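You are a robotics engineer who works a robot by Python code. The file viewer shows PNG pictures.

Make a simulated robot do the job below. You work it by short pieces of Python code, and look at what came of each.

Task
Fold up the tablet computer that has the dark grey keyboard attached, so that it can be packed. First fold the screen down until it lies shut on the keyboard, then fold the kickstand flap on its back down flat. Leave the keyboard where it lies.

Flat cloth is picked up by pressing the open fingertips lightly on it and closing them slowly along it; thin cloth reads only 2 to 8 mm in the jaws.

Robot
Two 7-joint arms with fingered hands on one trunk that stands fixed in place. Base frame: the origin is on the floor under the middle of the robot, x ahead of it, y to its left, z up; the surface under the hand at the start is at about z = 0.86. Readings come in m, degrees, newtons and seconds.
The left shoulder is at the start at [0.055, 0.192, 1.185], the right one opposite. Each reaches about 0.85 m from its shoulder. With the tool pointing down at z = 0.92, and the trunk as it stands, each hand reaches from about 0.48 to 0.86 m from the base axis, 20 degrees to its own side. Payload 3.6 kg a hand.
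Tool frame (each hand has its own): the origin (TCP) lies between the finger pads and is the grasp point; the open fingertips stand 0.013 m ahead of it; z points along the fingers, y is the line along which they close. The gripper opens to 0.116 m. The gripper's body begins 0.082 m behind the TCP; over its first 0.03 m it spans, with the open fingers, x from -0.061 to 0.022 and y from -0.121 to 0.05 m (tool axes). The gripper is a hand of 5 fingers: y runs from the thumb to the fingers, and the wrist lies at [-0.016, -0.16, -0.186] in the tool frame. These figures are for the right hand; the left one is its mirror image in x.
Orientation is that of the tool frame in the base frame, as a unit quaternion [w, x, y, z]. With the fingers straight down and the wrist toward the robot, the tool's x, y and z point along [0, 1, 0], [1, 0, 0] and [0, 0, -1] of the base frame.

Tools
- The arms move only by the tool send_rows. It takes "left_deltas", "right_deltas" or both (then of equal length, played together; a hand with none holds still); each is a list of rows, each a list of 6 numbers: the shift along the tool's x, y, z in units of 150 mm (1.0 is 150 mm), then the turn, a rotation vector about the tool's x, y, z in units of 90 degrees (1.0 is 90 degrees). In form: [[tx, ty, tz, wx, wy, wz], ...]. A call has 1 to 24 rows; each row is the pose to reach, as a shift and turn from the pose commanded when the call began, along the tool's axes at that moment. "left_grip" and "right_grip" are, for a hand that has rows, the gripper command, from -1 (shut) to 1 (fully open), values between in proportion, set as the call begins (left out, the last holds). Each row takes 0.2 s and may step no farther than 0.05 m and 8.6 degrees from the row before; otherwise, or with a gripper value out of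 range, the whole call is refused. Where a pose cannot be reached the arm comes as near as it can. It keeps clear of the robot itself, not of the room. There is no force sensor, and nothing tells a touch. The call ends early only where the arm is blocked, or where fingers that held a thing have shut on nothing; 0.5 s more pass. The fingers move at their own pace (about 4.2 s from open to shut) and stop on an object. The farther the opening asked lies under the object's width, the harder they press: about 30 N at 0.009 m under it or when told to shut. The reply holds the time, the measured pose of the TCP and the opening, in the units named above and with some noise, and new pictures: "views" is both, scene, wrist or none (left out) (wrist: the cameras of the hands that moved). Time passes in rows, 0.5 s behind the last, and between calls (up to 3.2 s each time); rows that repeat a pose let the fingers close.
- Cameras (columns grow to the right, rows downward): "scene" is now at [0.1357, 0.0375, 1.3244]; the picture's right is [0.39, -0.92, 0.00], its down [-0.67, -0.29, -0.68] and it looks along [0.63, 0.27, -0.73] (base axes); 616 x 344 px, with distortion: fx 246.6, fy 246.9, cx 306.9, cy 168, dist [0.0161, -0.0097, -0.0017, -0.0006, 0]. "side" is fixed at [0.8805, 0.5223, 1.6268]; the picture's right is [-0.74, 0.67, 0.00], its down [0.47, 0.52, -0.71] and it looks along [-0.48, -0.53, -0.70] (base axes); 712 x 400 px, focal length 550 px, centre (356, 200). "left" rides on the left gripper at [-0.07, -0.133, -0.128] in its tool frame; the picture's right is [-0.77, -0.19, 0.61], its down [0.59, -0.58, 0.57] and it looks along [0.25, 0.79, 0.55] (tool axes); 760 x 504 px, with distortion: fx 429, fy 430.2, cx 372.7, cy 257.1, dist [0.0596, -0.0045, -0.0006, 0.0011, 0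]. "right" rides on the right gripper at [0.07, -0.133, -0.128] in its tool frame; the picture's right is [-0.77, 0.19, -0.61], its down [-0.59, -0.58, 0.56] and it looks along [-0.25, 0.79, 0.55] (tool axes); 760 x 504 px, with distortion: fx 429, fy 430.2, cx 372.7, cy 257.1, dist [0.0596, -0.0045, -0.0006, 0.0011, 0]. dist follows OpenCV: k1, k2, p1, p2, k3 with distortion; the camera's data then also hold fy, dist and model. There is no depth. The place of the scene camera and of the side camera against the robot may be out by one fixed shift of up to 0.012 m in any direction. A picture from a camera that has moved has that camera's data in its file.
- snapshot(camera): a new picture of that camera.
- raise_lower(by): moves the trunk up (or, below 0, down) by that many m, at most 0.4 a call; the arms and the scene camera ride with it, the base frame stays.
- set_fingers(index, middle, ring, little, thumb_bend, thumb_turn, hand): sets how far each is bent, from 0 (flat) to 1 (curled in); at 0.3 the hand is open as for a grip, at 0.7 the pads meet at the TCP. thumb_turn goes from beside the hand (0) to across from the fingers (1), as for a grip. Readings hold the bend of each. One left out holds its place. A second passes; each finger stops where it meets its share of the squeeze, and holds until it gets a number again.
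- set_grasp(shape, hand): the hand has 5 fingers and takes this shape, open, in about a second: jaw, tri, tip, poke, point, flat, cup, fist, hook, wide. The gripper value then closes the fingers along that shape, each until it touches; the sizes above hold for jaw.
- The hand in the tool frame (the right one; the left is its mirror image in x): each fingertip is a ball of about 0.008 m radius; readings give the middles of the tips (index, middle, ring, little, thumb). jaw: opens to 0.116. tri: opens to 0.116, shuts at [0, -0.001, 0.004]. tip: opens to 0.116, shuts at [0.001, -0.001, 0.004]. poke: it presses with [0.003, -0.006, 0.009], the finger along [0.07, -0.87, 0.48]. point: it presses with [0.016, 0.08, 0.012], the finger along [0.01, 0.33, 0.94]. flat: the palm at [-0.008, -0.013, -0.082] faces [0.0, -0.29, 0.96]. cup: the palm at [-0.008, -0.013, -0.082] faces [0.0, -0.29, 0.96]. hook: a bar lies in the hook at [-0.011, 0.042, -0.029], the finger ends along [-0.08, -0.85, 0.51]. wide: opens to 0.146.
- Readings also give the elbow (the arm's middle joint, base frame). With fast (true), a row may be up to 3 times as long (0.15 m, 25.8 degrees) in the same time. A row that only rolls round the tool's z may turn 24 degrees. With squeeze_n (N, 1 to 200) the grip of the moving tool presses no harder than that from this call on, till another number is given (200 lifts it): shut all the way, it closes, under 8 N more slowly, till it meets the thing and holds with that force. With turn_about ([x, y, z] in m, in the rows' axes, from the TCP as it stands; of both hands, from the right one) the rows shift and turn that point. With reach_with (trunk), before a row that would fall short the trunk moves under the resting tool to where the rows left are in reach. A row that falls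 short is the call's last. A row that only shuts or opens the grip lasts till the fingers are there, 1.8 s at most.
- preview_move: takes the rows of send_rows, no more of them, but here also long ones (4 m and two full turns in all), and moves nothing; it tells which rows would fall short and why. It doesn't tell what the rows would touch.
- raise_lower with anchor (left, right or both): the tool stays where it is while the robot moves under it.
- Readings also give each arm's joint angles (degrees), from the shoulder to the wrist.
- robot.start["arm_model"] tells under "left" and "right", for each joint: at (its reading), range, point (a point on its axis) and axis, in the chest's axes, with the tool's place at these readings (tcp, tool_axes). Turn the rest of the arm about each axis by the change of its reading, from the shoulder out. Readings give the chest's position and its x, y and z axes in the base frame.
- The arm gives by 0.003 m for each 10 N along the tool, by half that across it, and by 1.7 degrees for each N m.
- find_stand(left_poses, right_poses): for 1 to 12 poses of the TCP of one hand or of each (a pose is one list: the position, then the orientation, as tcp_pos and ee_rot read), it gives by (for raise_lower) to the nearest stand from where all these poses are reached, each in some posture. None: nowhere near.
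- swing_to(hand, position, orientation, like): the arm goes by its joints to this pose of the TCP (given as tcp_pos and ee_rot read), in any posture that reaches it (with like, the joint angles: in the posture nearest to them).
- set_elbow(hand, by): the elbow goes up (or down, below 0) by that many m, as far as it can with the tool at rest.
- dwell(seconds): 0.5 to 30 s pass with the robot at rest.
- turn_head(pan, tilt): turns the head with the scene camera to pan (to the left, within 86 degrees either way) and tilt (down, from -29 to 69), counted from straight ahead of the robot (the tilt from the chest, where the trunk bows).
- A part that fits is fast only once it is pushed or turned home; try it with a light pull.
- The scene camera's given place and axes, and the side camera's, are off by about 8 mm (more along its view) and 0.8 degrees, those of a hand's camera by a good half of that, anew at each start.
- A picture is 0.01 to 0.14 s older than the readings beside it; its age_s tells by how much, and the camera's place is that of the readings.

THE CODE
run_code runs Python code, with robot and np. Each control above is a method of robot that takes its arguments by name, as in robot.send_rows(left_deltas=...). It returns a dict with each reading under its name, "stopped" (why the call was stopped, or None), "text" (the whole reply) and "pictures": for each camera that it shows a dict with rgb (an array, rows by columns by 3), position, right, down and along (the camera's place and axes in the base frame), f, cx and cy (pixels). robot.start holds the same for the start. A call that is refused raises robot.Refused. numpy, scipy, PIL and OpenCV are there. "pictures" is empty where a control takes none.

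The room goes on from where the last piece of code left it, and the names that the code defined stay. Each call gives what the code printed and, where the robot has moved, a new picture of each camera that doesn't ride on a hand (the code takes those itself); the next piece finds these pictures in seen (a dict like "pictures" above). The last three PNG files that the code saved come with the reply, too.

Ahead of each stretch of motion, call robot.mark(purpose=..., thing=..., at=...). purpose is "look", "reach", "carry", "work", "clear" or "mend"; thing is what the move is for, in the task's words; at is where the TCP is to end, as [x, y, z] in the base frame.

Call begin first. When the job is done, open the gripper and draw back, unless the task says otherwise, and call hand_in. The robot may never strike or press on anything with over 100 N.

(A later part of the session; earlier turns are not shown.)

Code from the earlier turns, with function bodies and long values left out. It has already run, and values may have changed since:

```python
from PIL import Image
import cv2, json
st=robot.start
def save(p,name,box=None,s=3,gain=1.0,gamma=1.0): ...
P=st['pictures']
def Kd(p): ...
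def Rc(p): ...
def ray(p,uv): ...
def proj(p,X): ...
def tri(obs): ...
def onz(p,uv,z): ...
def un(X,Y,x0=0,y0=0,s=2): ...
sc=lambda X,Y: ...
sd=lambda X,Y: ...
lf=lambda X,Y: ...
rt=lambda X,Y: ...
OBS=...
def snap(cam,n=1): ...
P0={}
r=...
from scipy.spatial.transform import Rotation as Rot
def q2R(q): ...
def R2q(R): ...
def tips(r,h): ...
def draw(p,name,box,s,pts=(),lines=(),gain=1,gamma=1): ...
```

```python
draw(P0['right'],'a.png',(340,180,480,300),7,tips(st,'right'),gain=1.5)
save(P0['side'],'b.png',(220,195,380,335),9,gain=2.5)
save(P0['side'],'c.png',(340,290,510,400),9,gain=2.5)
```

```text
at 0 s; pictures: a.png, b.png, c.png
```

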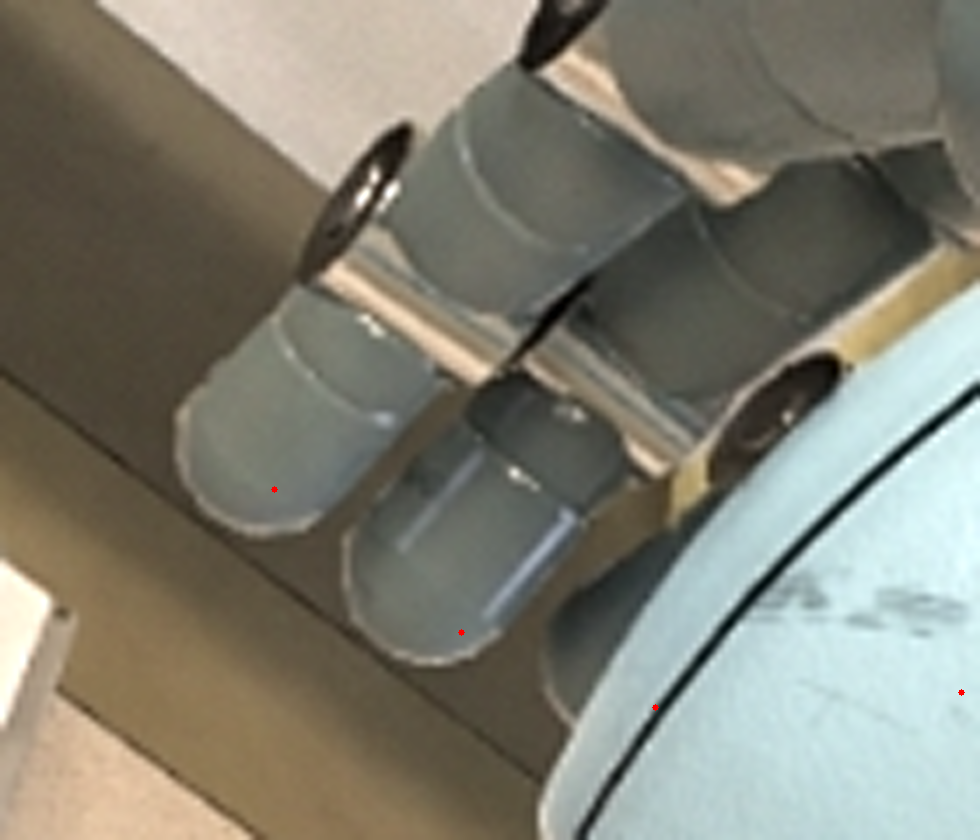

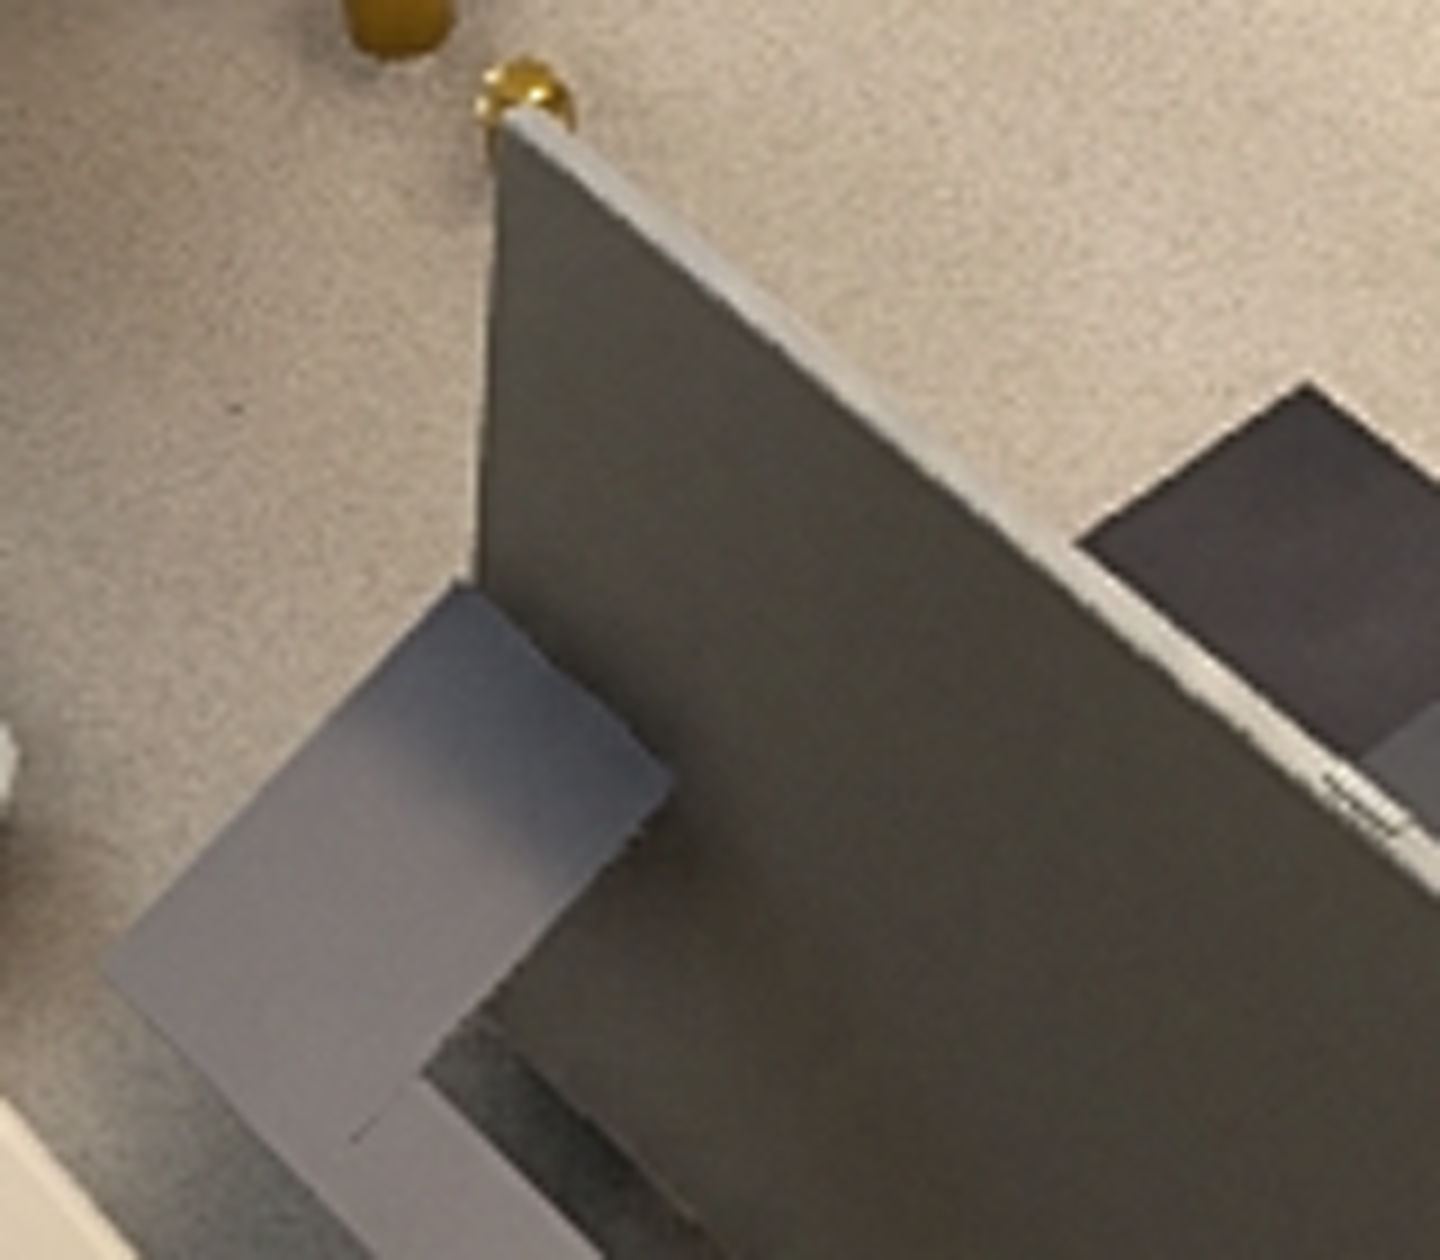

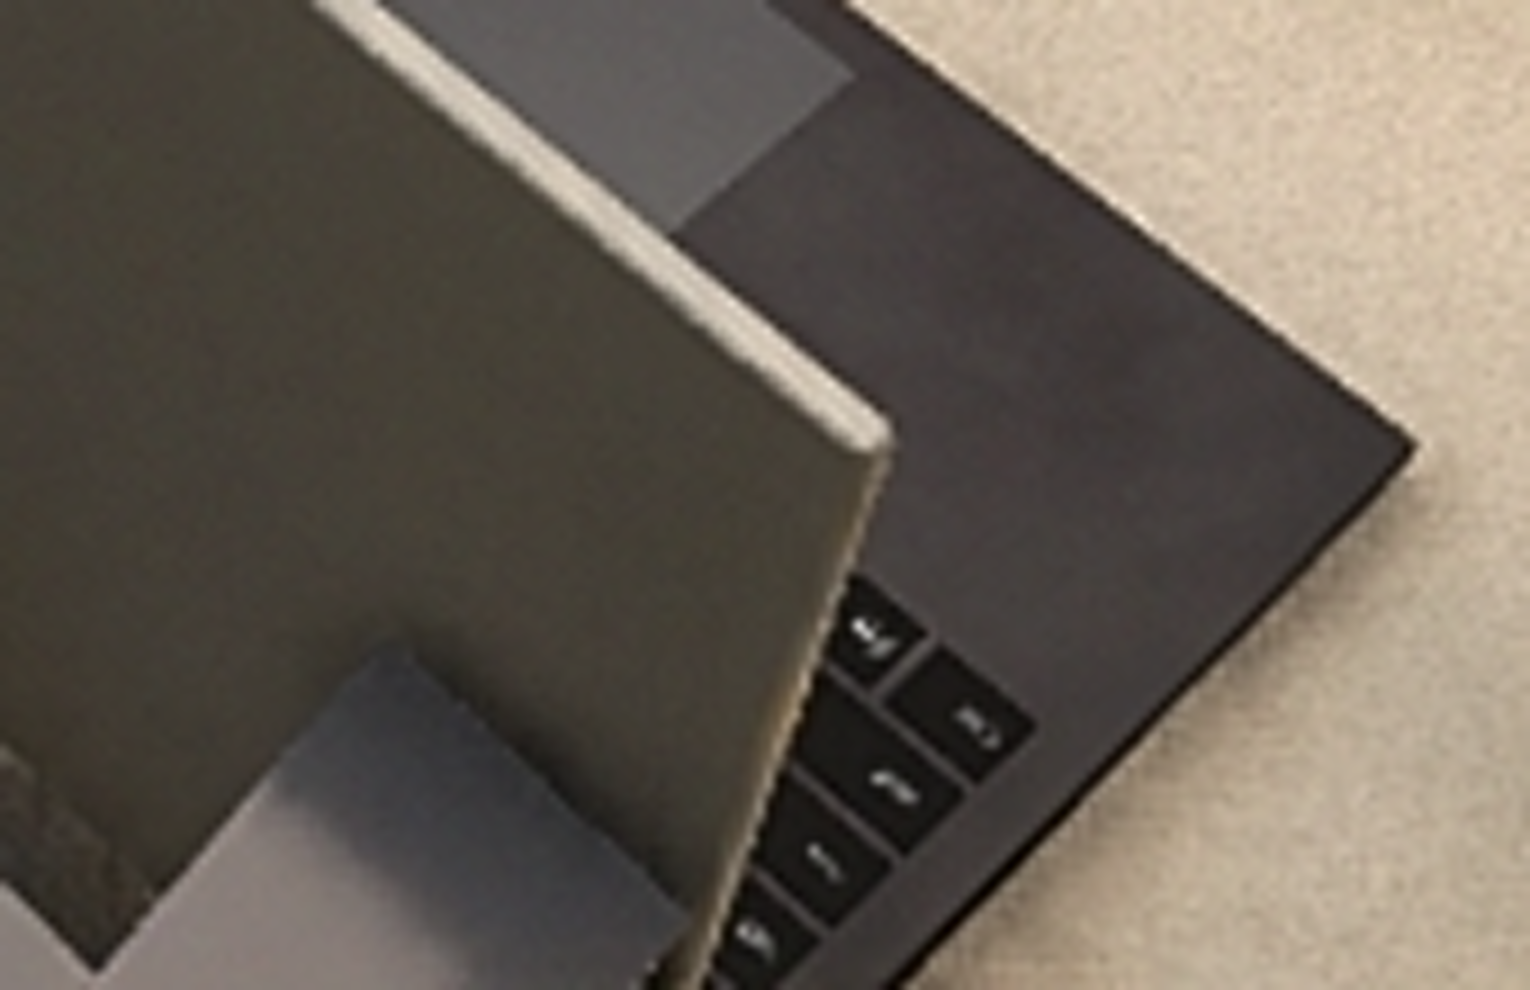

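```python
save(P0['scene'],'a.png',(230,55,320,195),9,gamma=0.8)
save(P0['scene'],'b.png',(320,80,410,230),9,gamma=0.8)
save(P0['scene'],'c.png',None,3,gamma=0.8)
```

```text
at 0 s; pictures: a.png, b.png, c.png
```

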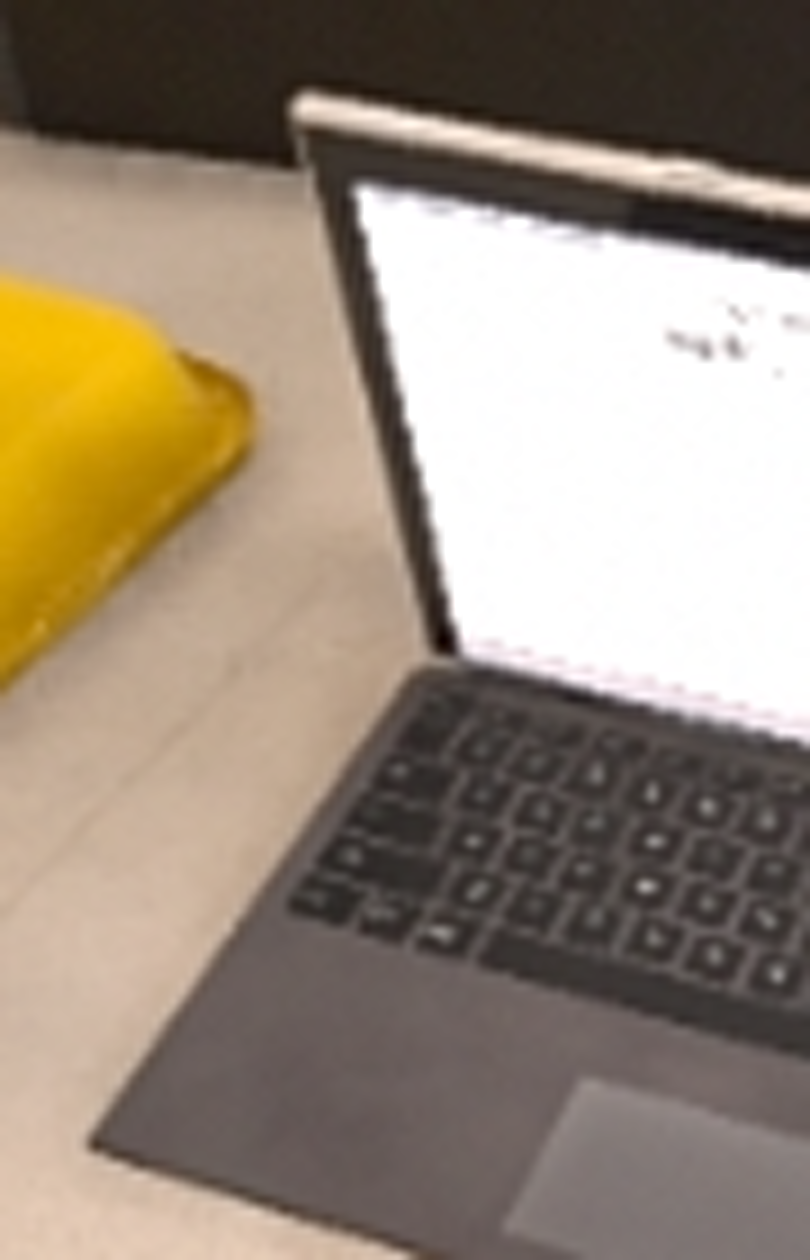

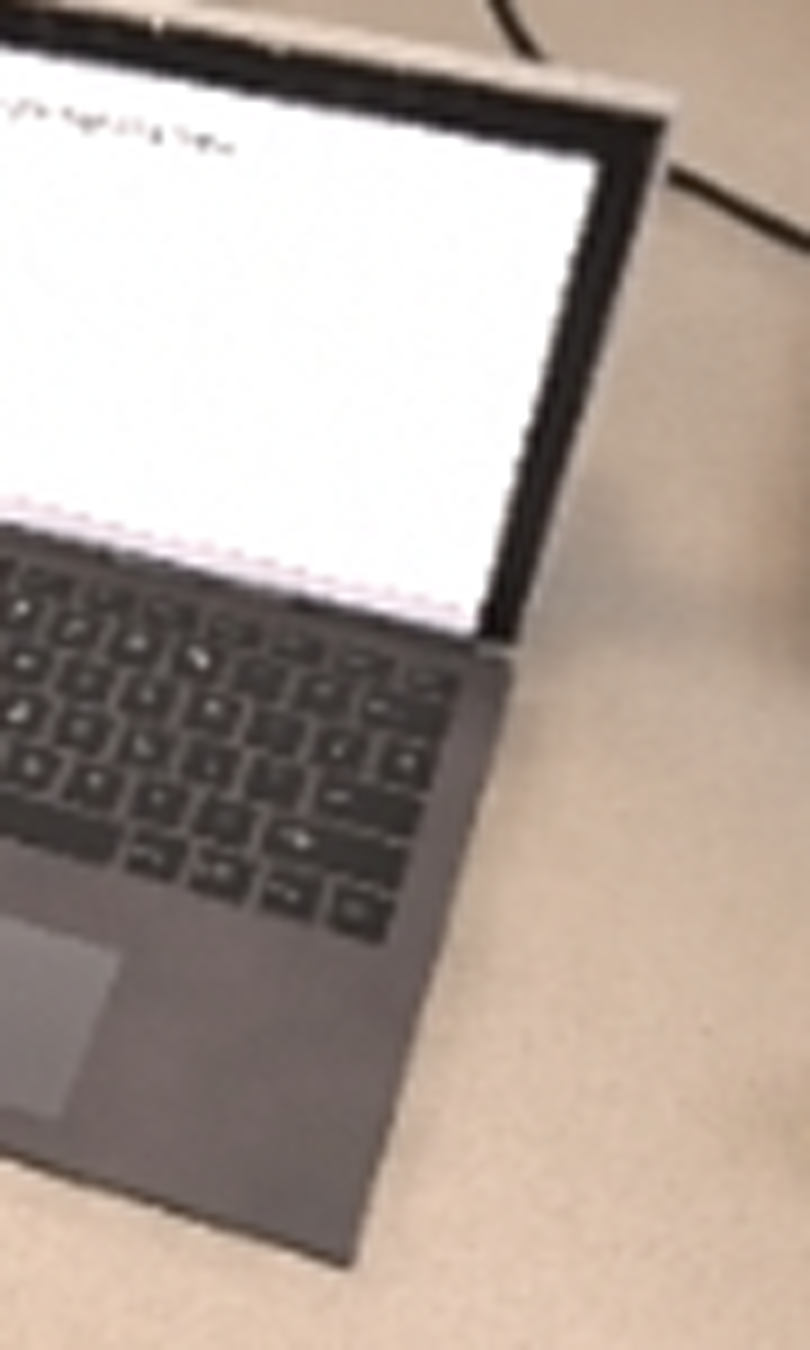

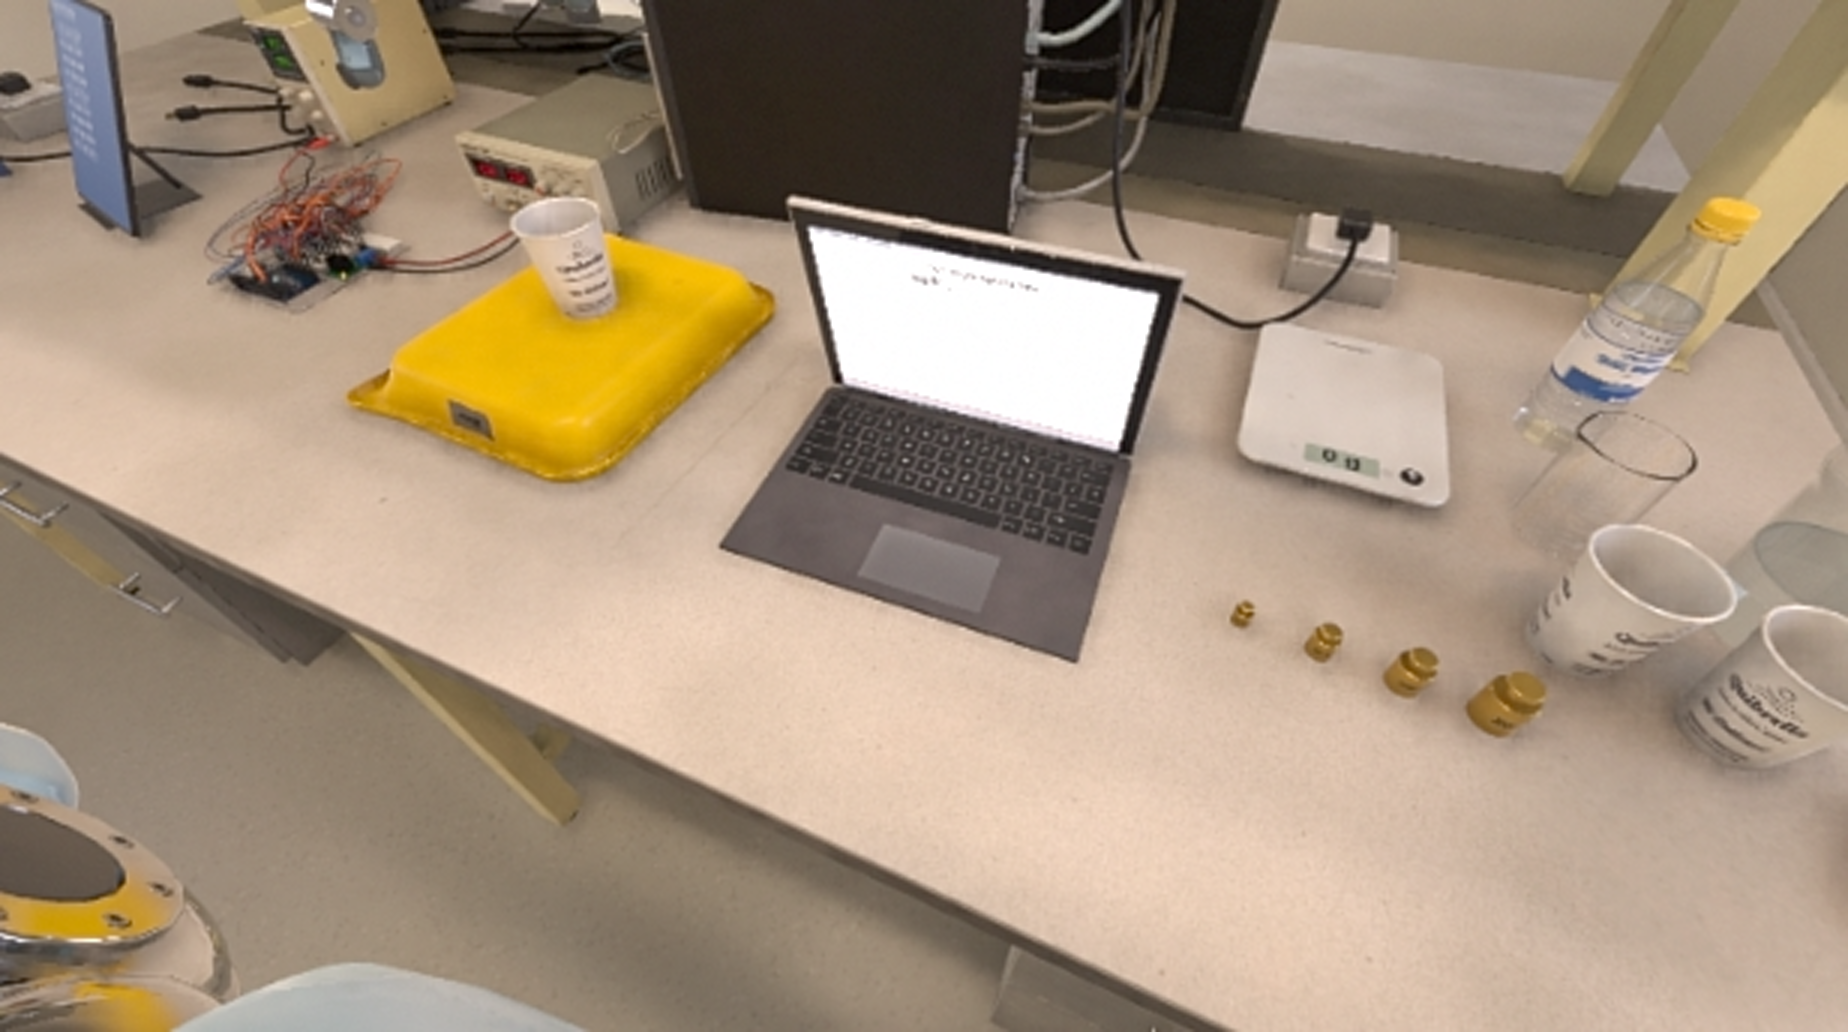

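```python
from scipy.optimize import least_squares
def corr(p,c):
    q=dict(p); R=Rc(p); U,_,Vt=np.linalg.svd(R); R=U@Vt
    R2=Rot.from_rotvec(c[3:]).as_matrix()@R
    q['position']=np.array(p['position'])+R.T@c[:3]; q['right'],q['down'],q['along']=R2; return q
sa=lambda X,Y:('scene',un(X,Y,230,55,9)); sb=lambda X,Y:('scene',un(X,Y,320,80,9)); s3=lambda X,Y:('scene',un(X,Y,0,0,3)); s5=lambda X,Y:('scene',un(X,Y,200,30,5))
db=lambda X,Y:('side',un(X,Y,220,195,9)); dc=lambda X,Y:('side',un(X,Y,340,290,9)); d2=lambda X,Y:('side',un(X,Y))
la=lambda X,Y:('left',un(X,Y,490,130,5)); l2=lambda X,Y:('left',un(X,Y))
ra=lambda X,Y:('right',un(X,Y,0,280,6)); r2=lambda X,Y:('right',un(X,Y))
O={'kFL':[sa(88,1143),dc(1418,441)],'kFR':[sb(354,1268),db(1308,380)],
'padFL':[sa(503,1232),dc(856,74)],'padFR':[sb(64,1120),('side',un(957,422,200,180,5))],
'ctrl':[sa(286,908),dc(1039,722),la(882,1390)],
'dTL':[sa(354,184),la(239,567)],'dTR':[sb(598,162),ra(408,740)],
'dBL':[sa(460,657),la(482,932)],'dBR':[sb(475,637),ra(293,995)],
'gTL':[sa(298,126),la(146,567)],'gTR':[sb(669,121),ra(541,752)],
'sTL':[sa(291,104),la(120,550),dc(885,444)],'sTR':[sb(680,105),ra(588,725),db(513,110)],
'kBL':[sa(410,675),la(449,996)],'kBR':[sb(514,662),ra(348,1080)],
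'esc':[la(513,995)],'del':[ra(210,1103),sb(461,677)],
'ksER':[db(98,965),ra(792,487)],'ksEL':[la(146,636)],'ksIR':[db(418,1075),ra(352,391)],'ksIL':[dc(97,975)],
'ksHR':[db(460,577)],'ksHRi':[db(680,777)],'ksHLi':[dc(394,642)],'ksHL':[dc(695,922)],
'scaleT':[s5(1352,643),r2(560,973),d2(344,482)],
'w3':[s3(1424,658),d2(526,371)],'w4':[s3(1527,686),d2(496,335)],
'pc':[l2(1012,345),r2(160,340)],'mark':[l2(956,415),r2(14,289)],
'box':[l2(1338,59),r2(551,564),s5(1133,331)],'box2':[r2(650,632),s5(1300,362)],
'btn':[sa(690,170),db(1365,800),la(685,123)],
}
FT=[('side',un(410,665,130,0,8),'right',0),('side',un(1118,335,130,0,8),'right',4),
('side',un(178,620,540,180,8),'left',0),('side',un(318,702,540,180,8),'left',1),('side',un(468,765,540,180,8),'left',2),('side',un(665,737,540,180,8),'left',3),
('left',un(675,540,260,160,6),'left',0),('left',un(527,652,260,160,6),'left',1),
('right',un(264,447,340,180,7),'right',0),('right',un(432,574,340,180,7),'right',1)]
free=['scaleT','w3','w4','pc','mark','box','box2','btn']
cams=['scene','side','left','right']
m0=dict(hx=.62,hy=.19,zk=.868,psi=.04,th=1.45,W=.288,Lk=.2,Ls=.2,pa=.19,pl=.03,pr=-.07,ca=.11,cw=.13,dw=.128,dt=.19,db=.02,gw=.14,gt=.2,ts=.004,kb=.005,
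 ea=.012,sk=.1,tk=.01,phi=1.1,Lf=.09,iw=.085,ia=.07,Ws=.288)
mk=list(m0)
Z=np.array([0,0,1.])
def frame(m):
    H=np.array([m['hx'],m['hy'],m['zk']]); u=-np.array([np.cos(m['psi']),np.sin(m['psi']),0]); w=np.array([-np.sin(m['psi']),np.cos(m['psi']),0]); return H,u,w
def model(m):
    H,u,w=frame(m); d=np.cos(m['th'])*u+np.sin(m['th'])*Z; n=-np.sin(m['th'])*u+np.cos(m['th'])*Z
    k=-np.cos(m['phi'])*d+np.sin(m['phi'])*n; K=H+m['sk']*d+m['tk']*n; X={}
    for s,g in (('L',1),('R',-1)):
        X['kF'+s]=H+m['Lk']*u+g*m['W']/2*w; X['kB'+s]=H+m['kb']*u+g*m['W']/2*w
        X['dT'+s]=H+m['dt']*d+g*m['dw']*w; X['dB'+s]=H+m['db']*d+g*m['dw']*w; X['gT'+s]=H+m['gt']*d+g*m['gw']*w
        X['sT'+s]=H+m['Ls']*d+m['ts']*n+g*m['Ws']/2*w
        X['ksE'+s]=K+m['Lf']*k+g*m['W']/2*w; X['ksH'+s]=K+g*m['W']/2*w; X['ksH'+s+'i']=K+g*m['iw']*w; X['ksI'+s]=K+m['ia']*k+g*m['iw']*w
    X['padFL']=H+m['pa']*u+m['pl']*w; X['padFR']=H+m['pa']*u+m['pr']*w
    X['ctrl']=H+m['ca']*u+m['cw']*w; X['esc']=H+m['ea']*u+m['cw']*w; X['del']=H+m['ea']*u-m['cw']*w
    return X
x0=np.r_[np.zeros(24),[m0[k] for k in mk],np.concatenate([tri([(P0[c],uv) for c,uv in O[k]])[0] for k in free])]
def unpack(x):
    C={c:x[6*i:6*i+6] for i,c in enumerate(cams)}; m=dict(zip(mk,x[24:24+len(mk)])); X=model(m)
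    for i,k in enumerate(free): X[k]=x[24+len(mk)+3*i:][:3]
    return C,m,X
def res(x,verbose=False):
    C,m,X=unpack(x); Q={c:corr(P0[c],C[c]) for c in cams}; r=[]
    for k,o in O.items():
        for c,uv in o:
            e=proj(Q[c],X[k])[0]-uv; r+=list(e/(0.8 if k in free else 0.5))
            if verbose and np.linalg.norm(e)>0.9: print(k,c,e)
    for c,uv,h,i in FT:
        e=proj(Q[c],tips(st,h)[i])[0]-uv; r+=list(e/(1.5 if c=='side' else 2.5))
        if verbose: print(c,h,i,e)
    for c in cams:
        s=(.009,.012) if c in('scene','side') else (.003,.006)
        r+=list(C[c][:3]/s[0])+list(C[c][3:]/s[1])
    for k in ['pc','mark','box','box2']: r.append((X[k][2]-(m['zk']-.005))/.003)
    r.append((m['zk']-.865)/.005)
    return np.array(r)
sol=least_squares(res,x0,loss='soft_l1',x_scale=0.01); res(sol.x,True)
C,m,X=unpack(sol.x)
cov=np.linalg.inv(sol.jac.T@sol.jac); sdv=np.sqrt(np.diag(cov))
print(C); print({k:(round(float(v),4),round(float(s),4)) for (k,v),s in zip(m.items(),sdv[24:])})
for k,v in X.items(): print(k,v)
```

```text
kFR scene [ 0.1869 -1.3058]
ctrl scene [-0.1791  1.3461]
ctrl side [-0.4145  1.1357]
kBR scene [-0.2653  1.6921]
del right [2.5511 0.1401]
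del scene [0.5547 1.1487]
box left [0.8672 0.6918]
box scene [-0.1727 -1.0776]
side right 0 [0.3617 0.0831]
side right 4 [0.2753 0.0875]
side left 0 [ 0.3165 -1.2607]
side left 1 [1.5692 0.7763]
side left 2 [0.899  0.5951]
side left 3 [-1.5262  0.0244]
left left 0 [ 2.3845 -1.6546]
left left 1 [0.3825 0.7712]
right right 0 [-0.0124 -1.3524]
right right 1 [2.091  0.4678]
{'scene': array([ 0.004 ,  0.0007, -0.0077,  0.0196,  0.0028,  0.0012]), 'side': array([-0.0011,  0.008 ,  0.0039,  0.0008,  0.0037,  0.0101]), 'left': array([-0.0011, -0.0002,  0.0017,  0.0073,  0.0032, -0.0032]), 'right': array([ 0.001 ,  0.0039, -0.0063,  0.0023,  0.0013, -0.0024])}
{'hx': (0.6281, 0.002), 'hy': (0.1913, 0.0008), 'zk': (0.8661, 0.0022), 'psi': (0.0422, 0.0031), 'th': (1.3909, 0.0061), 'W': (0.2936, 0.0011), 'Lk': (0.2119, 0.0015), 'Ls': (0.2048, 0.0016), 'pa': (0.2001, 0.0014), 'pl': (0.0296, 0.0009), 'pr': (-0.0701, 0.001), 'ca': (0.1203, 0.0011), 'cw': (0.1351, 0.0008), 'dw': (0.1324, 0.0005), 'dt': (0.1857, 0.0018), 'db': (0.0074, 0.002), 'gw': (0.1449, 0.0006), 'gt': (0.2021, 0.0018), 'ts': (0.0039, 0.0006), 'kb': (0.0062, 0.0008), 'ea': (0.015, 0.0008), 'sk': (0.1073, 0.0016), 'tk': (0.0102, 0.0009), 'phi': (0.995, 0.0162), 'Lf': (0.0857, 0.0009), 'iw': (0.088, 0.0005), 'ia': (0.0617, 0.0007), 'Ws': (0.2937, 0.001)}
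kFL [0.4102 0.329  0.8661]
kBL [0.6157 0.3377 0.8661]
dTL [0.5893 0.3222 1.0488]
dBL [0.6212 0.3235 0.8733]
gTL [0.5859 0.3345 1.0649]
sTL [0.5891 0.3366 1.0682]
ksEL [0.6917 0.3409 0.9404]
ksHL [0.6127 0.3376 0.9735]
ksHLi [0.6152 0.2788 0.9735]
ksIL [0.672  0.2812 0.9497]
kFR [0.4225 0.0357 0.8661]
kBR [0.6281 0.0444 0.8661]
dTR [0.6005 0.0576 1.0488]
dBR [0.6323 0.0589 0.8733]
gTR [0.5981 0.045  1.0649]
sTR [0.6015 0.0432 1.0682]
ksER [0.7041 0.0476 0.9404]
ksHR [0.6251 0.0443 0.9735]
ksHRi [0.6226 0.103  0.9735]
ksIR [0.6795 0.1054 0.9497]
padFL [0.427  0.2124 0.8661]
padFR [0.4311 0.1129 0.8661]
ctrl [0.5022 0.3212 0.8661]
esc [0.6074 0.3256 0.8661]
del [0.6188 0.0557 0.8661]
scaleT [ 0.6953 -0.1756  0.8793]
w3 [ 0.4971 -0.1763  0.8921]
w4 [ 0.4936 -0.2318  0.9002]
pc [0.9511 0.2704 0.8609]
mark [0.919  0.343  0.8604]
box [ 0.989  -0.048   0.8609]
box2 [ 0.9882 -0.1543  0.8606]
btn [0.5935 0.2301 1.0702]
at 0 s; pictures: none, as the robot has not moved
```

```python
Q0={c:corr(P0[c],C[c]) for c in cams}
def totool(r,h,X): return (np.array(X)-r[h+'_tcp_pos'])@q2R(r[h+'_ee_rot'])
for nm,o in {'iPIP':[('side',un(428,335,130,0,8)),r2(851,350)],'iDIP':[('side',un(403,552,130,0,8)),r2(781,418)],
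 'tPIP':[('side',un(1060,90,130,0,8)),r2(800,686)],'tDIP':[('side',un(1132,240,130,0,8)),r2(686,862)]}.items():
    Xp,e=tri([(Q0[c],uv) for c,uv in o]); print(nm,totool(st,'right',Xp),e)
print('table edge',[onz(Q0['scene'],un(*a,0,0,3),.861) for a in [(0,450),(600,735),(1220,1030)]])
print('tray',[onz(Q0['scene'],un(*a,0,0,3),.865) for a in [(348,400),(560,482),(610,465),(775,305)]])
print('cup',onz(Q0['scene'],un(590,305,0,0,3),.91))
print('weights',[onz(Q0['scene'],un(*a,0,0,3),.865) for a in [(1240,620),(1320,652)]])
AM=st['arm_model']
def fk(h,q,r=st,dz=0):
    a=AM[h]; R=np.eye(3); t=np.zeros(3); pts=[]
    for i in range(7):
        p=np.array(a['point'][i]); ax=np.array(a['axis'][i]); pts.append(R@p+t)
        Ri=Rot.from_rotvec(ax*np.radians(q[i]-a['at'][i])).as_matrix()
        t=R@(p-Ri@p)+t; R=R@Ri
    Cx=np.array(r['chest axes']).T; c=np.array(r['chest position'])+[0,0,dz]
    return Cx@(R@np.array(a['tcp'])+t)+c, Cx@R@np.array(a['tool_axes']).T, np.array(pts)@Cx.T+c
print(fk('left',st['left_joint angles']))
def ik(h,p,R,q0,r=st,dz=0,wq=2e-5):
    lo,hi=np.array(AM[h]['range']).T
    def f(q):
        pp,RR,_=fk(h,q,r,dz); return np.r_[pp-p,0.2*Rot.from_matrix(RR@R.T).as_rotvec(),wq*(q-q0)]
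    s=least_squares(f,np.clip(q0,lo+2.1,hi-2.1),bounds=(lo+2,hi-2)); return s.x,np.linalg.norm(s.fun[:6])
H,u,w=frame(m)
R0=np.array([[0,1,0],[1,0,0],[0,0,-1.]]).T
def Rt(beta,yaw=0,roll=0): return Rot.from_euler('z',np.degrees(m['psi'])+yaw,degrees=True).as_matrix()@Rot.from_euler('y',-beta,degrees=True).as_matrix()@Rot.from_euler('x',roll,degrees=True).as_matrix()@R0
for h in ['left','right']:
  for dz in [0,0.1,0.2]:
    q=np.array(st[h+'_joint angles'])
    for th,b in [(80,10),(60,20),(40,25),(20,28),(10,28),(3,15)]:
        p=H+.19*(np.cos(np.radians(th))*u+np.sin(np.radians(th))*Z)+.01*Z
        q,e=ik(h,p,Rt(b),q,dz=dz); pts=fk(h,q,dz=dz)[2]
        print(h,dz,th,b,q.round(0),round(e,4),'elbow',pts[3].round(2),'wrist',pts[5].round(2))
```

```text
iPIP [ 0.0201  0.0563 -0.0486] [0.0002, 0.0002]
iDIP [ 0.0177  0.0662 -0.0169] [0.0004, 0.0004]
tPIP [ 0.0162 -0.0522 -0.048 ] [0.0003, 0.0003]
tDIP [ 0.0105 -0.0658 -0.0169] [0.0005, 0.0005]
table edge [array([0.2491, 0.9905, 0.861 ]), array([0.2452, 0.3127, 0.861 ]), array([ 0.242 , -0.0891,  0.861 ])]
tray [array([0.4217, 0.7529, 0.865 ]), array([0.4157, 0.4931, 0.865 ]), array([0.4494, 0.4671, 0.865 ]), array([0.723 , 0.4615, 0.865 ])]
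cup [0.5927 0.5887 0.91  ]
weights [array([ 0.5013, -0.0655,  0.865 ]), array([ 0.4959, -0.1212,  0.865 ])]
(array([0.439 , 0.4122, 1.2146]), array([[-0.    ,  1.    ,  0.0015],
       [ 1.    ,  0.0001,  0.001 ],
       [ 0.0009,  0.0015, -1.    ]]), array([[0.0479, 0.1249, 1.184 ],
       [0.0552, 0.1926, 1.1846],
       [0.068 , 0.2847, 1.1741],
       [0.1156, 0.4998, 1.1723],
       [0.1746, 0.4952, 1.2488],
       [0.2785, 0.4283, 1.4007],
       [0.3194, 0.4283, 1.3639]]))
left 0 80 10 [ 44.  45. -14. 122.  25. -92.  42.] 0.0 elbow [0.27 0.38 1.04] wrist [0.4  0.2  1.22]
left 0 60 20 [ 28.  45. -14. 140.  11. -87.  47.] 0.0 elbow [0.2  0.4  0.99] wrist [0.32 0.19 1.16]
left 0 40 25 [  6.   6.  -0. 142.  -2. -70.   8.] 0.0271 elbow [0.08 0.22 0.87] wrist [0.28 0.19 1.08]
left 0 20 28 [-15. -10.  -0. 142.   4. -45. -13.] 0.0146 elbow [-0.03  0.14  0.89] wrist [0.23 0.19 1.01]
left 0 10 28 [-20. -10.  -2. 142.   5. -42. -13.] 0.0 elbow [-0.05  0.14  0.89] wrist [0.21 0.19 1.  ]
left 0 3 15 [-11.  -9.   0. 142.  -0. -63.  -8.] 0.0021 elbow [-0.01  0.15  0.88] wrist [0.24 0.19 1.02]
left 0.1 80 10 [ 31.  38. -15. 120.  13. -80.  39.] 0.0 elbow [0.21 0.36 1.07] wrist [0.4  0.2  1.22]
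left 0.1 60 20 [ 13.  37. -17. 133.  -4. -70.  44.] 0.0 elbow [0.12 0.37 1.03] wrist [0.32 0.19 1.16]
left 0.1 40 25 [ -3.  34. -21. 136. -20. -56.  48.] 0.0 elbow [0.04 0.36 1.02] wrist [0.26 0.19 1.1 ]
left 0.1 20 28 [-15.  27. -22. 129. -37. -39.  56.] 0.0 elbow [-0.03  0.33  1.01] wrist [0.22 0.19 1.03]
left 0.1 10 28 [-18.  24. -21. 124. -44. -32.  59.] 0.0 elbow [-0.05  0.31  1.01] wrist [0.21 0.19 1.  ]
left 0.1 3 15 [-11.  31. -25. 127. -24. -49.  51.] 0.0 elbow [-0.01  0.34  1.02] wrist [0.24 0.19 1.02]
left 0.2 80 10 [ 20.  29. -16. 111.   3. -65.  35.] 0.0 elbow [0.16 0.33 1.12] wrist [0.4  0.2  1.22]
left 0.2 60 20 [  3.  25. -17. 120. -14. -50.  39.] 0.0 elbow [0.06 0.32 1.1 ] wrist [0.32 0.19 1.16]
left 0.2 40 25 [-11.  18. -16. 119. -28. -32.  43.] 0.0 elbow [-0.02  0.28  1.09] wrist [0.26 0.19 1.1 ]
left 0.2 20 28 [-20.   5.  -9. 109. -39. -10.  42.] 0.0 elbow [-0.06  0.21  1.09] wrist [0.22 0.19 1.03]
left 0.2 10 28 [-20.  -1.  -5. 102. -41.  -2.  40.] 0.0 elbow [-0.06  0.18  1.09] wrist [0.21 0.19 1.  ]
left 0.2 3 15 [-16.  11. -14. 106. -26. -24.  36.] 0.0 elbow [-0.04  0.25  1.09] wrist [0.24 0.19 1.02]
right 0 80 10 [ 88.   8. -59.  83.  21. -94.  77.] 0.0 elbow [ 0.37 -0.12  1.16] wrist [0.41 0.17 1.22]
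right 0 60 20 [  84.    8.  -69.  100.    8. -105.   87.] 0.0 elbow [ 0.37 -0.12  1.13] wrist [0.32 0.16 1.16]
right 0 40 25 [  79.    5.  -79.  106.   -1. -112.   94.] 0.0 elbow [ 0.36 -0.11  1.1 ] wrist [0.26 0.16 1.1 ]
right 0 20 28 [  67.    1.  -84.  105.  -18. -113.   92.] 0.0 elbow [ 0.32 -0.11  1.03] wrist [0.22 0.16 1.03]
right 0 10 28 [  64.    0.  -88.  102.  -20. -112.   95.] 0.0 elbow [ 0.31 -0.11  1.01] wrist [0.21 0.16 1.  ]
right 0 3 15 [  62.    1.  -81.  102.  -10. -108.   92.] 0.0 elbow [ 0.31 -0.12  1.01] wrist [0.24 0.16 1.02]
right 0.1 80 10 [ 79.   6. -66.  81.  12. -88.  82.] 0.0 elbow [ 0.36 -0.12  1.2 ] wrist [0.41 0.17 1.22]
right 0.1 60 20 [ 73.   6. -77.  94.  -2. -98.  92.] 0.0 elbow [ 0.35 -0.13  1.17] wrist [0.32 0.16 1.16]
right 0.1 40 25 [  68.    3.  -87.   97.  -12. -104.   99.] 0.0 elbow [ 0.33 -0.12  1.13] wrist [0.26 0.16 1.1 ]
right 0.1 20 28 [  62.   -1.  -96.   91.  -20. -105.  105.] 0.0 elbow [ 0.3  -0.11  1.1 ] wrist [0.22 0.16 1.03]
right 0.1 10 28 [  59.   -3.  -99.   86.  -21. -103.  109.] 0.0 elbow [ 0.29 -0.11  1.09] wrist [0.21 0.16 1.  ]
right 0.1 3 15 [ 58.  -0. -92.  89. -11. -98. 104.] 0.0 elbow [ 0.29 -0.12  1.09] wrist [0.24 0.16 1.02]
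right 0.2 80 10 [ 71.   2. -73.  72.   4. -78.  87.] 0.0 elbow [ 0.34 -0.11  1.25] wrist [0.41 0.17 1.22]
right 0.2 60 20 [ 64.   2. -83.  82. -12. -89.  98.] 0.0 elbow [ 0.32 -0.12  1.22] wrist [0.32 0.16 1.16]
right 0.2 40 25 [ 57.  -1. -93.  81. -21. -94. 105.] 0.0 elbow [ 0.29 -0.12  1.18] wrist [0.26 0.16 1.1 ]
right 0.2 20 28 [  51.   -6. -100.   70.  -28.  -93.  113.] 0.0 elbow [ 0.25 -0.1   1.16] wrist [0.22 0.16 1.03]
right 0.2 10 28 [  47.   -9. -103.   62.  -30.  -90.  117.] 0.0 elbow [ 0.23 -0.09  1.14] wrist [0.21 0.16 1.  ]
right 0.2 3 15 [ 48.  -6. -97.  67. -19. -84. 111.] 0.0 elbow [ 0.25 -0.1   1.15] wrist [0.24 0.16 1.02]
at 0 s; pictures: none, as the robot has not moved
```

```python
def plane(p,a,b):
    o,v1=ray(p,a);_,v2=ray(p,b);n=np.cross(v1,v2);n/=np.linalg.norm(n);return n,n@o
n1,d1=plane(Q0['side'],un(0,110),un(578,798)); n2,d2_=plane(Q0['left'],un(0,300),un(262,0))
for y in [-0.05,0.2]:
    print('shelf edge',np.linalg.solve(np.array([n1,n2,[0,1,0]]),[d1,d2_,y]))
poses=[]
for th,b in [(80,0),(60,8),(40,15),(20,24),(8,30),(3,10)]:
    p=H+.185*(np.cos(np.radians(th))*u+np.sin(np.radians(th))*Z)+.01*Z-0.01*w
    poses.append([float(a) for a in p]+R2q(Rt(b)))
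print(robot.find_stand(left_poses=poses))
for yaw in [0,-10]:
  for dz in [0.1,0.15]:
    q=np.array(st['left_joint angles'])
    for ps in poses:
        R=Rot.from_euler('z',yaw,degrees=True).as_matrix()@q2R(ps[3:])
        q,e=ik('left',np.array(ps[:3]),R,q,dz=dz); pts=fk('left',q,dz=dz)[2]
        print(yaw,dz,q.round(0),round(e,4),'elbow',pts[3].round(2),'wrist',pts[5].round(2))
```

```text
shelf edge [ 0.831  -0.05    1.3844]
shelf edge [0.8306 0.2    1.3851]
{'stopped': None, 'text': 'by: 0.1', 'by': 0.1, 'pictures': {}}
0 0.1 [ 39.  39. -18. 114.  23. -88.  40.] 0.0 elbow [0.25 0.36 1.1 ] wrist [0.44 0.19 1.24]
0 0.1 [ 24.  40. -19. 130.  10. -84.  45.] 0.0 elbow [0.18 0.38 1.06] wrist [0.35 0.19 1.2 ]
0 0.1 [  8.  39. -24. 137.  -8. -72.  50.] 0.0 elbow [0.09 0.38 1.04] wrist [0.28 0.18 1.13]
0 0.1 [ -8.  35. -28. 131. -34. -51.  60.] 0.0 elbow [0.01 0.36 1.02] wrist [0.23 0.18 1.04]
0 0.1 [-14.  29. -28. 121. -55. -37.  74.] 0.0 elbow [-0.03  0.33  1.01] wrist [0.21 0.18 0.98]
0 0.1 [ -2.  39. -32. 127. -18. -60.  58.] 0.0 elbow [0.04 0.38 1.03] wrist [0.25 0.18 1.04]
0 0.15 [ 33.  36. -19. 111.  17. -82.  38.] 0.0 elbow [0.23 0.35 1.12] wrist [0.44 0.19 1.24]
0 0.15 [ 18.  36. -21. 126.   4. -76.  43.] 0.0 elbow [0.15 0.36 1.09] wrist [0.35 0.19 1.2 ]
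0 0.15 [  2.  34. -24. 130. -14. -62.  48.] 0.0 elbow [0.06 0.36 1.07] wrist [0.28 0.18 1.13]
0 0.15 [-12.  26. -25. 121. -40. -39.  60.] 0.0 elbow [-0.02  0.32  1.06] wrist [0.23 0.18 1.04]
0 0.15 [-17.  18. -22. 110. -68. -24.  81.] 0.0 elbow [-0.05  0.28  1.05] wrist [0.21 0.18 0.98]
0 0.15 [ -5.  34. -31. 118. -24. -51.  58.] 0.0 elbow [0.02 0.35 1.07] wrist [0.25 0.18 1.04]
-10 0.1 [ 37.  41. -14. 112.  32. -82.  29.] 0.0 elbow [0.24 0.37 1.1 ] wrist [0.44 0.22 1.24]
-10 0.1 [ 21.  41. -13. 129.  21. -75.  33.] 0.0 elbow [0.16 0.38 1.06] wrist [0.36 0.22 1.2 ]
-10 0.1 [  3.  38. -14. 135.   7. -61.  34.] 0.0 elbow [0.07 0.38 1.03] wrist [0.29 0.22 1.13]
-10 0.1 [-14.  29. -15. 129. -10. -34.  33.] 0.0 elbow [-0.03  0.34  1.01] wrist [0.24 0.22 1.04]
-10 0.1 [-19.  20. -13. 120. -17. -15.  31.] 0.0 elbow [-0.06  0.29  1.01] wrist [0.22 0.22 0.98]
-10 0.1 [ -9.  29. -17. 126.  -0. -47.  28.] 0.0 elbow [-0.    0.34  1.01] wrist [0.26 0.21 1.04]
-10 0.15 [ 32.  38. -15. 110.  27. -76.  27.] 0.0 elbow [0.22 0.36 1.12] wrist [0.44 0.22 1.24]
-10 0.15 [ 15.  37. -14. 124.  16. -67.  30.] 0.0 elbow [0.13 0.37 1.09] wrist [0.36 0.22 1.2 ]
-10 0.15 [ -2.  33. -16. 128.   2. -51.  31.] 0.0 elbow [0.04 0.36 1.07] wrist [0.29 0.22 1.13]
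-10 0.15 [-15.  23. -15. 120. -11. -24.  29.] 0.0 elbow [-0.04  0.31  1.05] wrist [0.24 0.22 1.04]
-10 0.15 [-19.  15. -11. 109. -16.  -5.  26.] 0.0 elbow [-0.06  0.26  1.05] wrist [0.22 0.22 0.98]
-10 0.15 [-11.  24. -17. 117.  -2. -38.  23.] 0.0 elbow [-0.01  0.31  1.05] wrist [0.26 0.21 1.04]
at 0 s; pictures: scene, side
```

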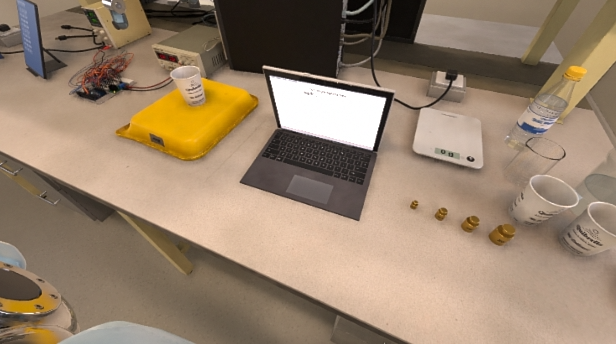

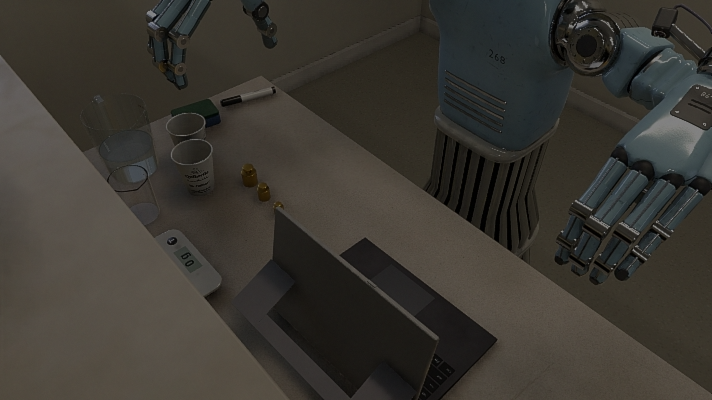

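```python
robot.mark(purpose="reach",thing="screen of the tablet computer",at=[0.59,0.18,1.06])
r=robot.raise_lower(by=0.12,anchor='left')
print(r['text'])
from scipy.spatial.transform import Slerp
def rows_from(p0,Ra,path):
    return [[float(a) for a in np.r_[Ra.T@(p-p0)/.15,Rot.from_matrix(Ra.T@R).as_rotvec()/(np.pi/2)]] for p,R in path]
def cur(r,h='left'): return np.array(r[h+'_tcp_pos']),q2R(r[h+'_ee_rot'])
path=[(np.array([.585,.18,1.11]),Rt(0))]+[(np.array(ps[:3]),q2R(ps[3:])) for ps in poses]
print(robot.preview_move(left_deltas=rows_from(*cur(r),path))['text'])
```

```text
time: 2.5
left_tcp_pos: [0.439, 0.4118, 1.2129]
left_ee_rot: [0.0, 0.707, 0.707, 0.0]
left_opening: 0.116
left_shape: jaw
left_bend: [0.3, 0.3, 0.3, 0.3, 0.3, 0.98]
left_fingertips: [[-0.0095, 0.066, 0.0054], [0.0109, 0.0657, 0.0054], [0.0283, 0.066, 0.0001], [0.0432, 0.0666, -0.0207], [0.0006, -0.067, 0.0037]]
left_joint angles: [7.2, 67.0, 33.6, 119.3, 68.4, -88.8, 16.7]
left_elbow: [0.0765, 0.4855, 1.2037]
right_tcp_pos: [0.5973, -0.0377, 1.3885]
right_ee_rot: [-0.001, 0.707, 0.708, -0.001]
right_opening: 0.1156
right_shape: jaw
right_bend: [0.3, 0.3, 0.3, 0.3, 0.3, 0.98]
right_fingertips: [[0.0092, 0.0658, 0.0057], [-0.0108, 0.0652, 0.0051], [-0.0274, 0.0658, -0.0006], [-0.0431, 0.0658, -0.0198], [0.0003, -0.0675, 0.004]]
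right_joint angles: [90.5, 29.3, -24.0, 85.7, 38.0, -112.1, 43.1]
right_elbow: [0.361, -0.2307, 1.3596]
trunk travel left (down, up): [-0.499, 0.264]
chest position: [0.011, -0.0001, 1.3053]
chest axes: [[0.9995, 0.0, -0.0309], [0.0, 1.0, -0.0002], [0.0309, 0.0002, 0.9995]]
head pan, tilt: [23.0, 47.0]
every row is in reach
left fingertips at the last pose, as now bent (base frame): [[0.51, 0.167, 0.894], [0.509, 0.186, 0.894], [0.507, 0.204, 0.899], [0.503, 0.22, 0.918], [0.379, 0.171, 0.872]]
at 3 s; pictures: scene, side
```

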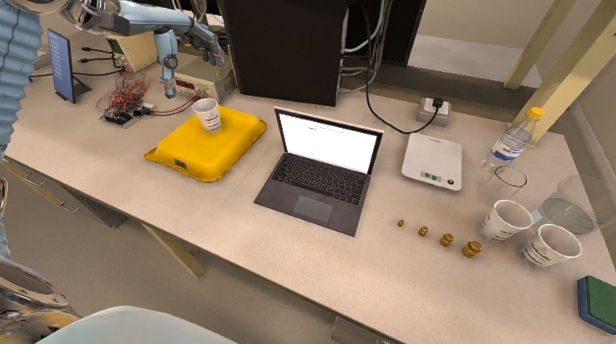

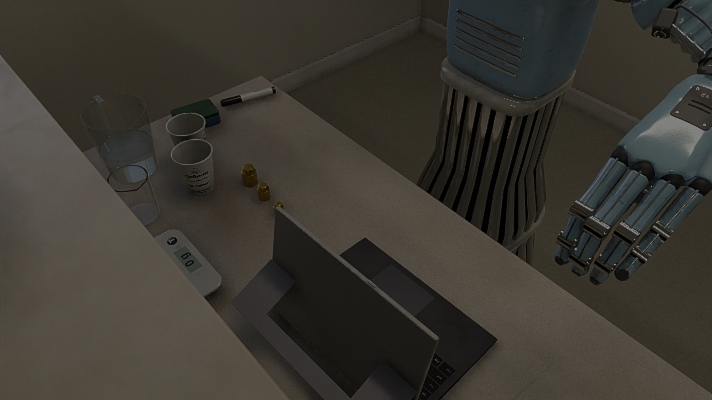

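```python
S1=dict(seen); r1=r
CMD={'left':cur(r)}
def go(path,h='left',views='both',**kw):
    rows=rows_from(*CMD[h],path)
    r=robot.send_rows(**{h+'_deltas':rows},views=views,**kw)
    if r['stopped']: print('STOPPED',r['stopped']); CMD[h]=cur(r,h)
    else: CMD[h]=path[-1]
    p,R=cur(r,h)
    print('t',r['time'],'tcp',p,'err',p-path[-1][0],'rot err',np.degrees(Rot.from_matrix(R@path[-1][1].T).as_rotvec()).round(2))
    print('open',r[h+'_opening'],r[h+'_bend'],'q',r[h+'_joint angles'],'elbow',r[h+'_elbow']); print(r[h+'_fingertips'])
    return r
def bez(pts,Ra,Rb,n,ease=True):
    s=Slerp([0,1],Rot.from_matrix([Ra,Rb])); out=[]
    for i in range(1,n+1):
        t=i/n
        if ease: t=t*t*(3-2*t)
        q=np.array(pts,float)
        while len(q)>1: q=q[:-1]*(1-t)+q[1:]*t
        out.append((q[0],s(min(t,1)).as_matrix()))
    return out
p0,Ra=CMD['left']; tgt=np.array([.594,.181,1.105])
r=go(bez([p0,[.57,.215,1.185],tgt],Ra,Rt(0),16),left_grip=-0.41,squeeze_n=15)
r2_=r; P2=r['pictures']; Q2={c:corr(P2[c],C[c]) for c in P2}
def wire(m):
    X=model(m); return [[X[k] for k in L] for L in (['kBL','kFL','kFR','kBR'],['kBL','sTL','sTR','kBR'],['ksHL','ksEL','ksER','ksHR','ksHRi','ksIR','ksIL','ksHLi','ksHL'],['dBL','dTL','dTR','dBR'])]
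draw(Q2['left'],'a.png',None,2,tips(r,'left'),wire(m),gain=1.3)
draw(Q2['side'],'b.png',(200,120,520,400),4,tips(r,'left'),wire(m),gain=2.3)
draw(Q2['scene'],'c.png',(200,40,420,250),5,tips(r,'left'),wire(m))
```

```text
t 6.3 tcp [0.5953 0.1809 1.107 ] err [ 0.0013 -0.0001  0.002 ] rot err [0.   0.   0.02]
open 0.0327 [0.58, 0.58, 0.58, 0.58, 0.59, 1.0] q [43.5, 45.7, -25.1, 110.4, 30.1, -85.9, 45.7] elbow [0.2494, 0.3754, 1.1679]
[[-0.0088, 0.0247, 0.005], [0.0099, 0.0252, 0.0044], [0.0281, 0.0263, 0.0001], [0.0447, 0.0279, -0.0174], [-0.0001, -0.0249, 0.0043]]
Traceback (most recent call last):
  File "code11", line 28, in <module>
    draw(Q2['side'],'b.png',(200,120,520,400),4,tips(r,'left'),wire(m),gain=2.3)
         ~~^^^^^^^^
KeyError: 'side'
at 6 s; pictures: scene, side, a.png
```

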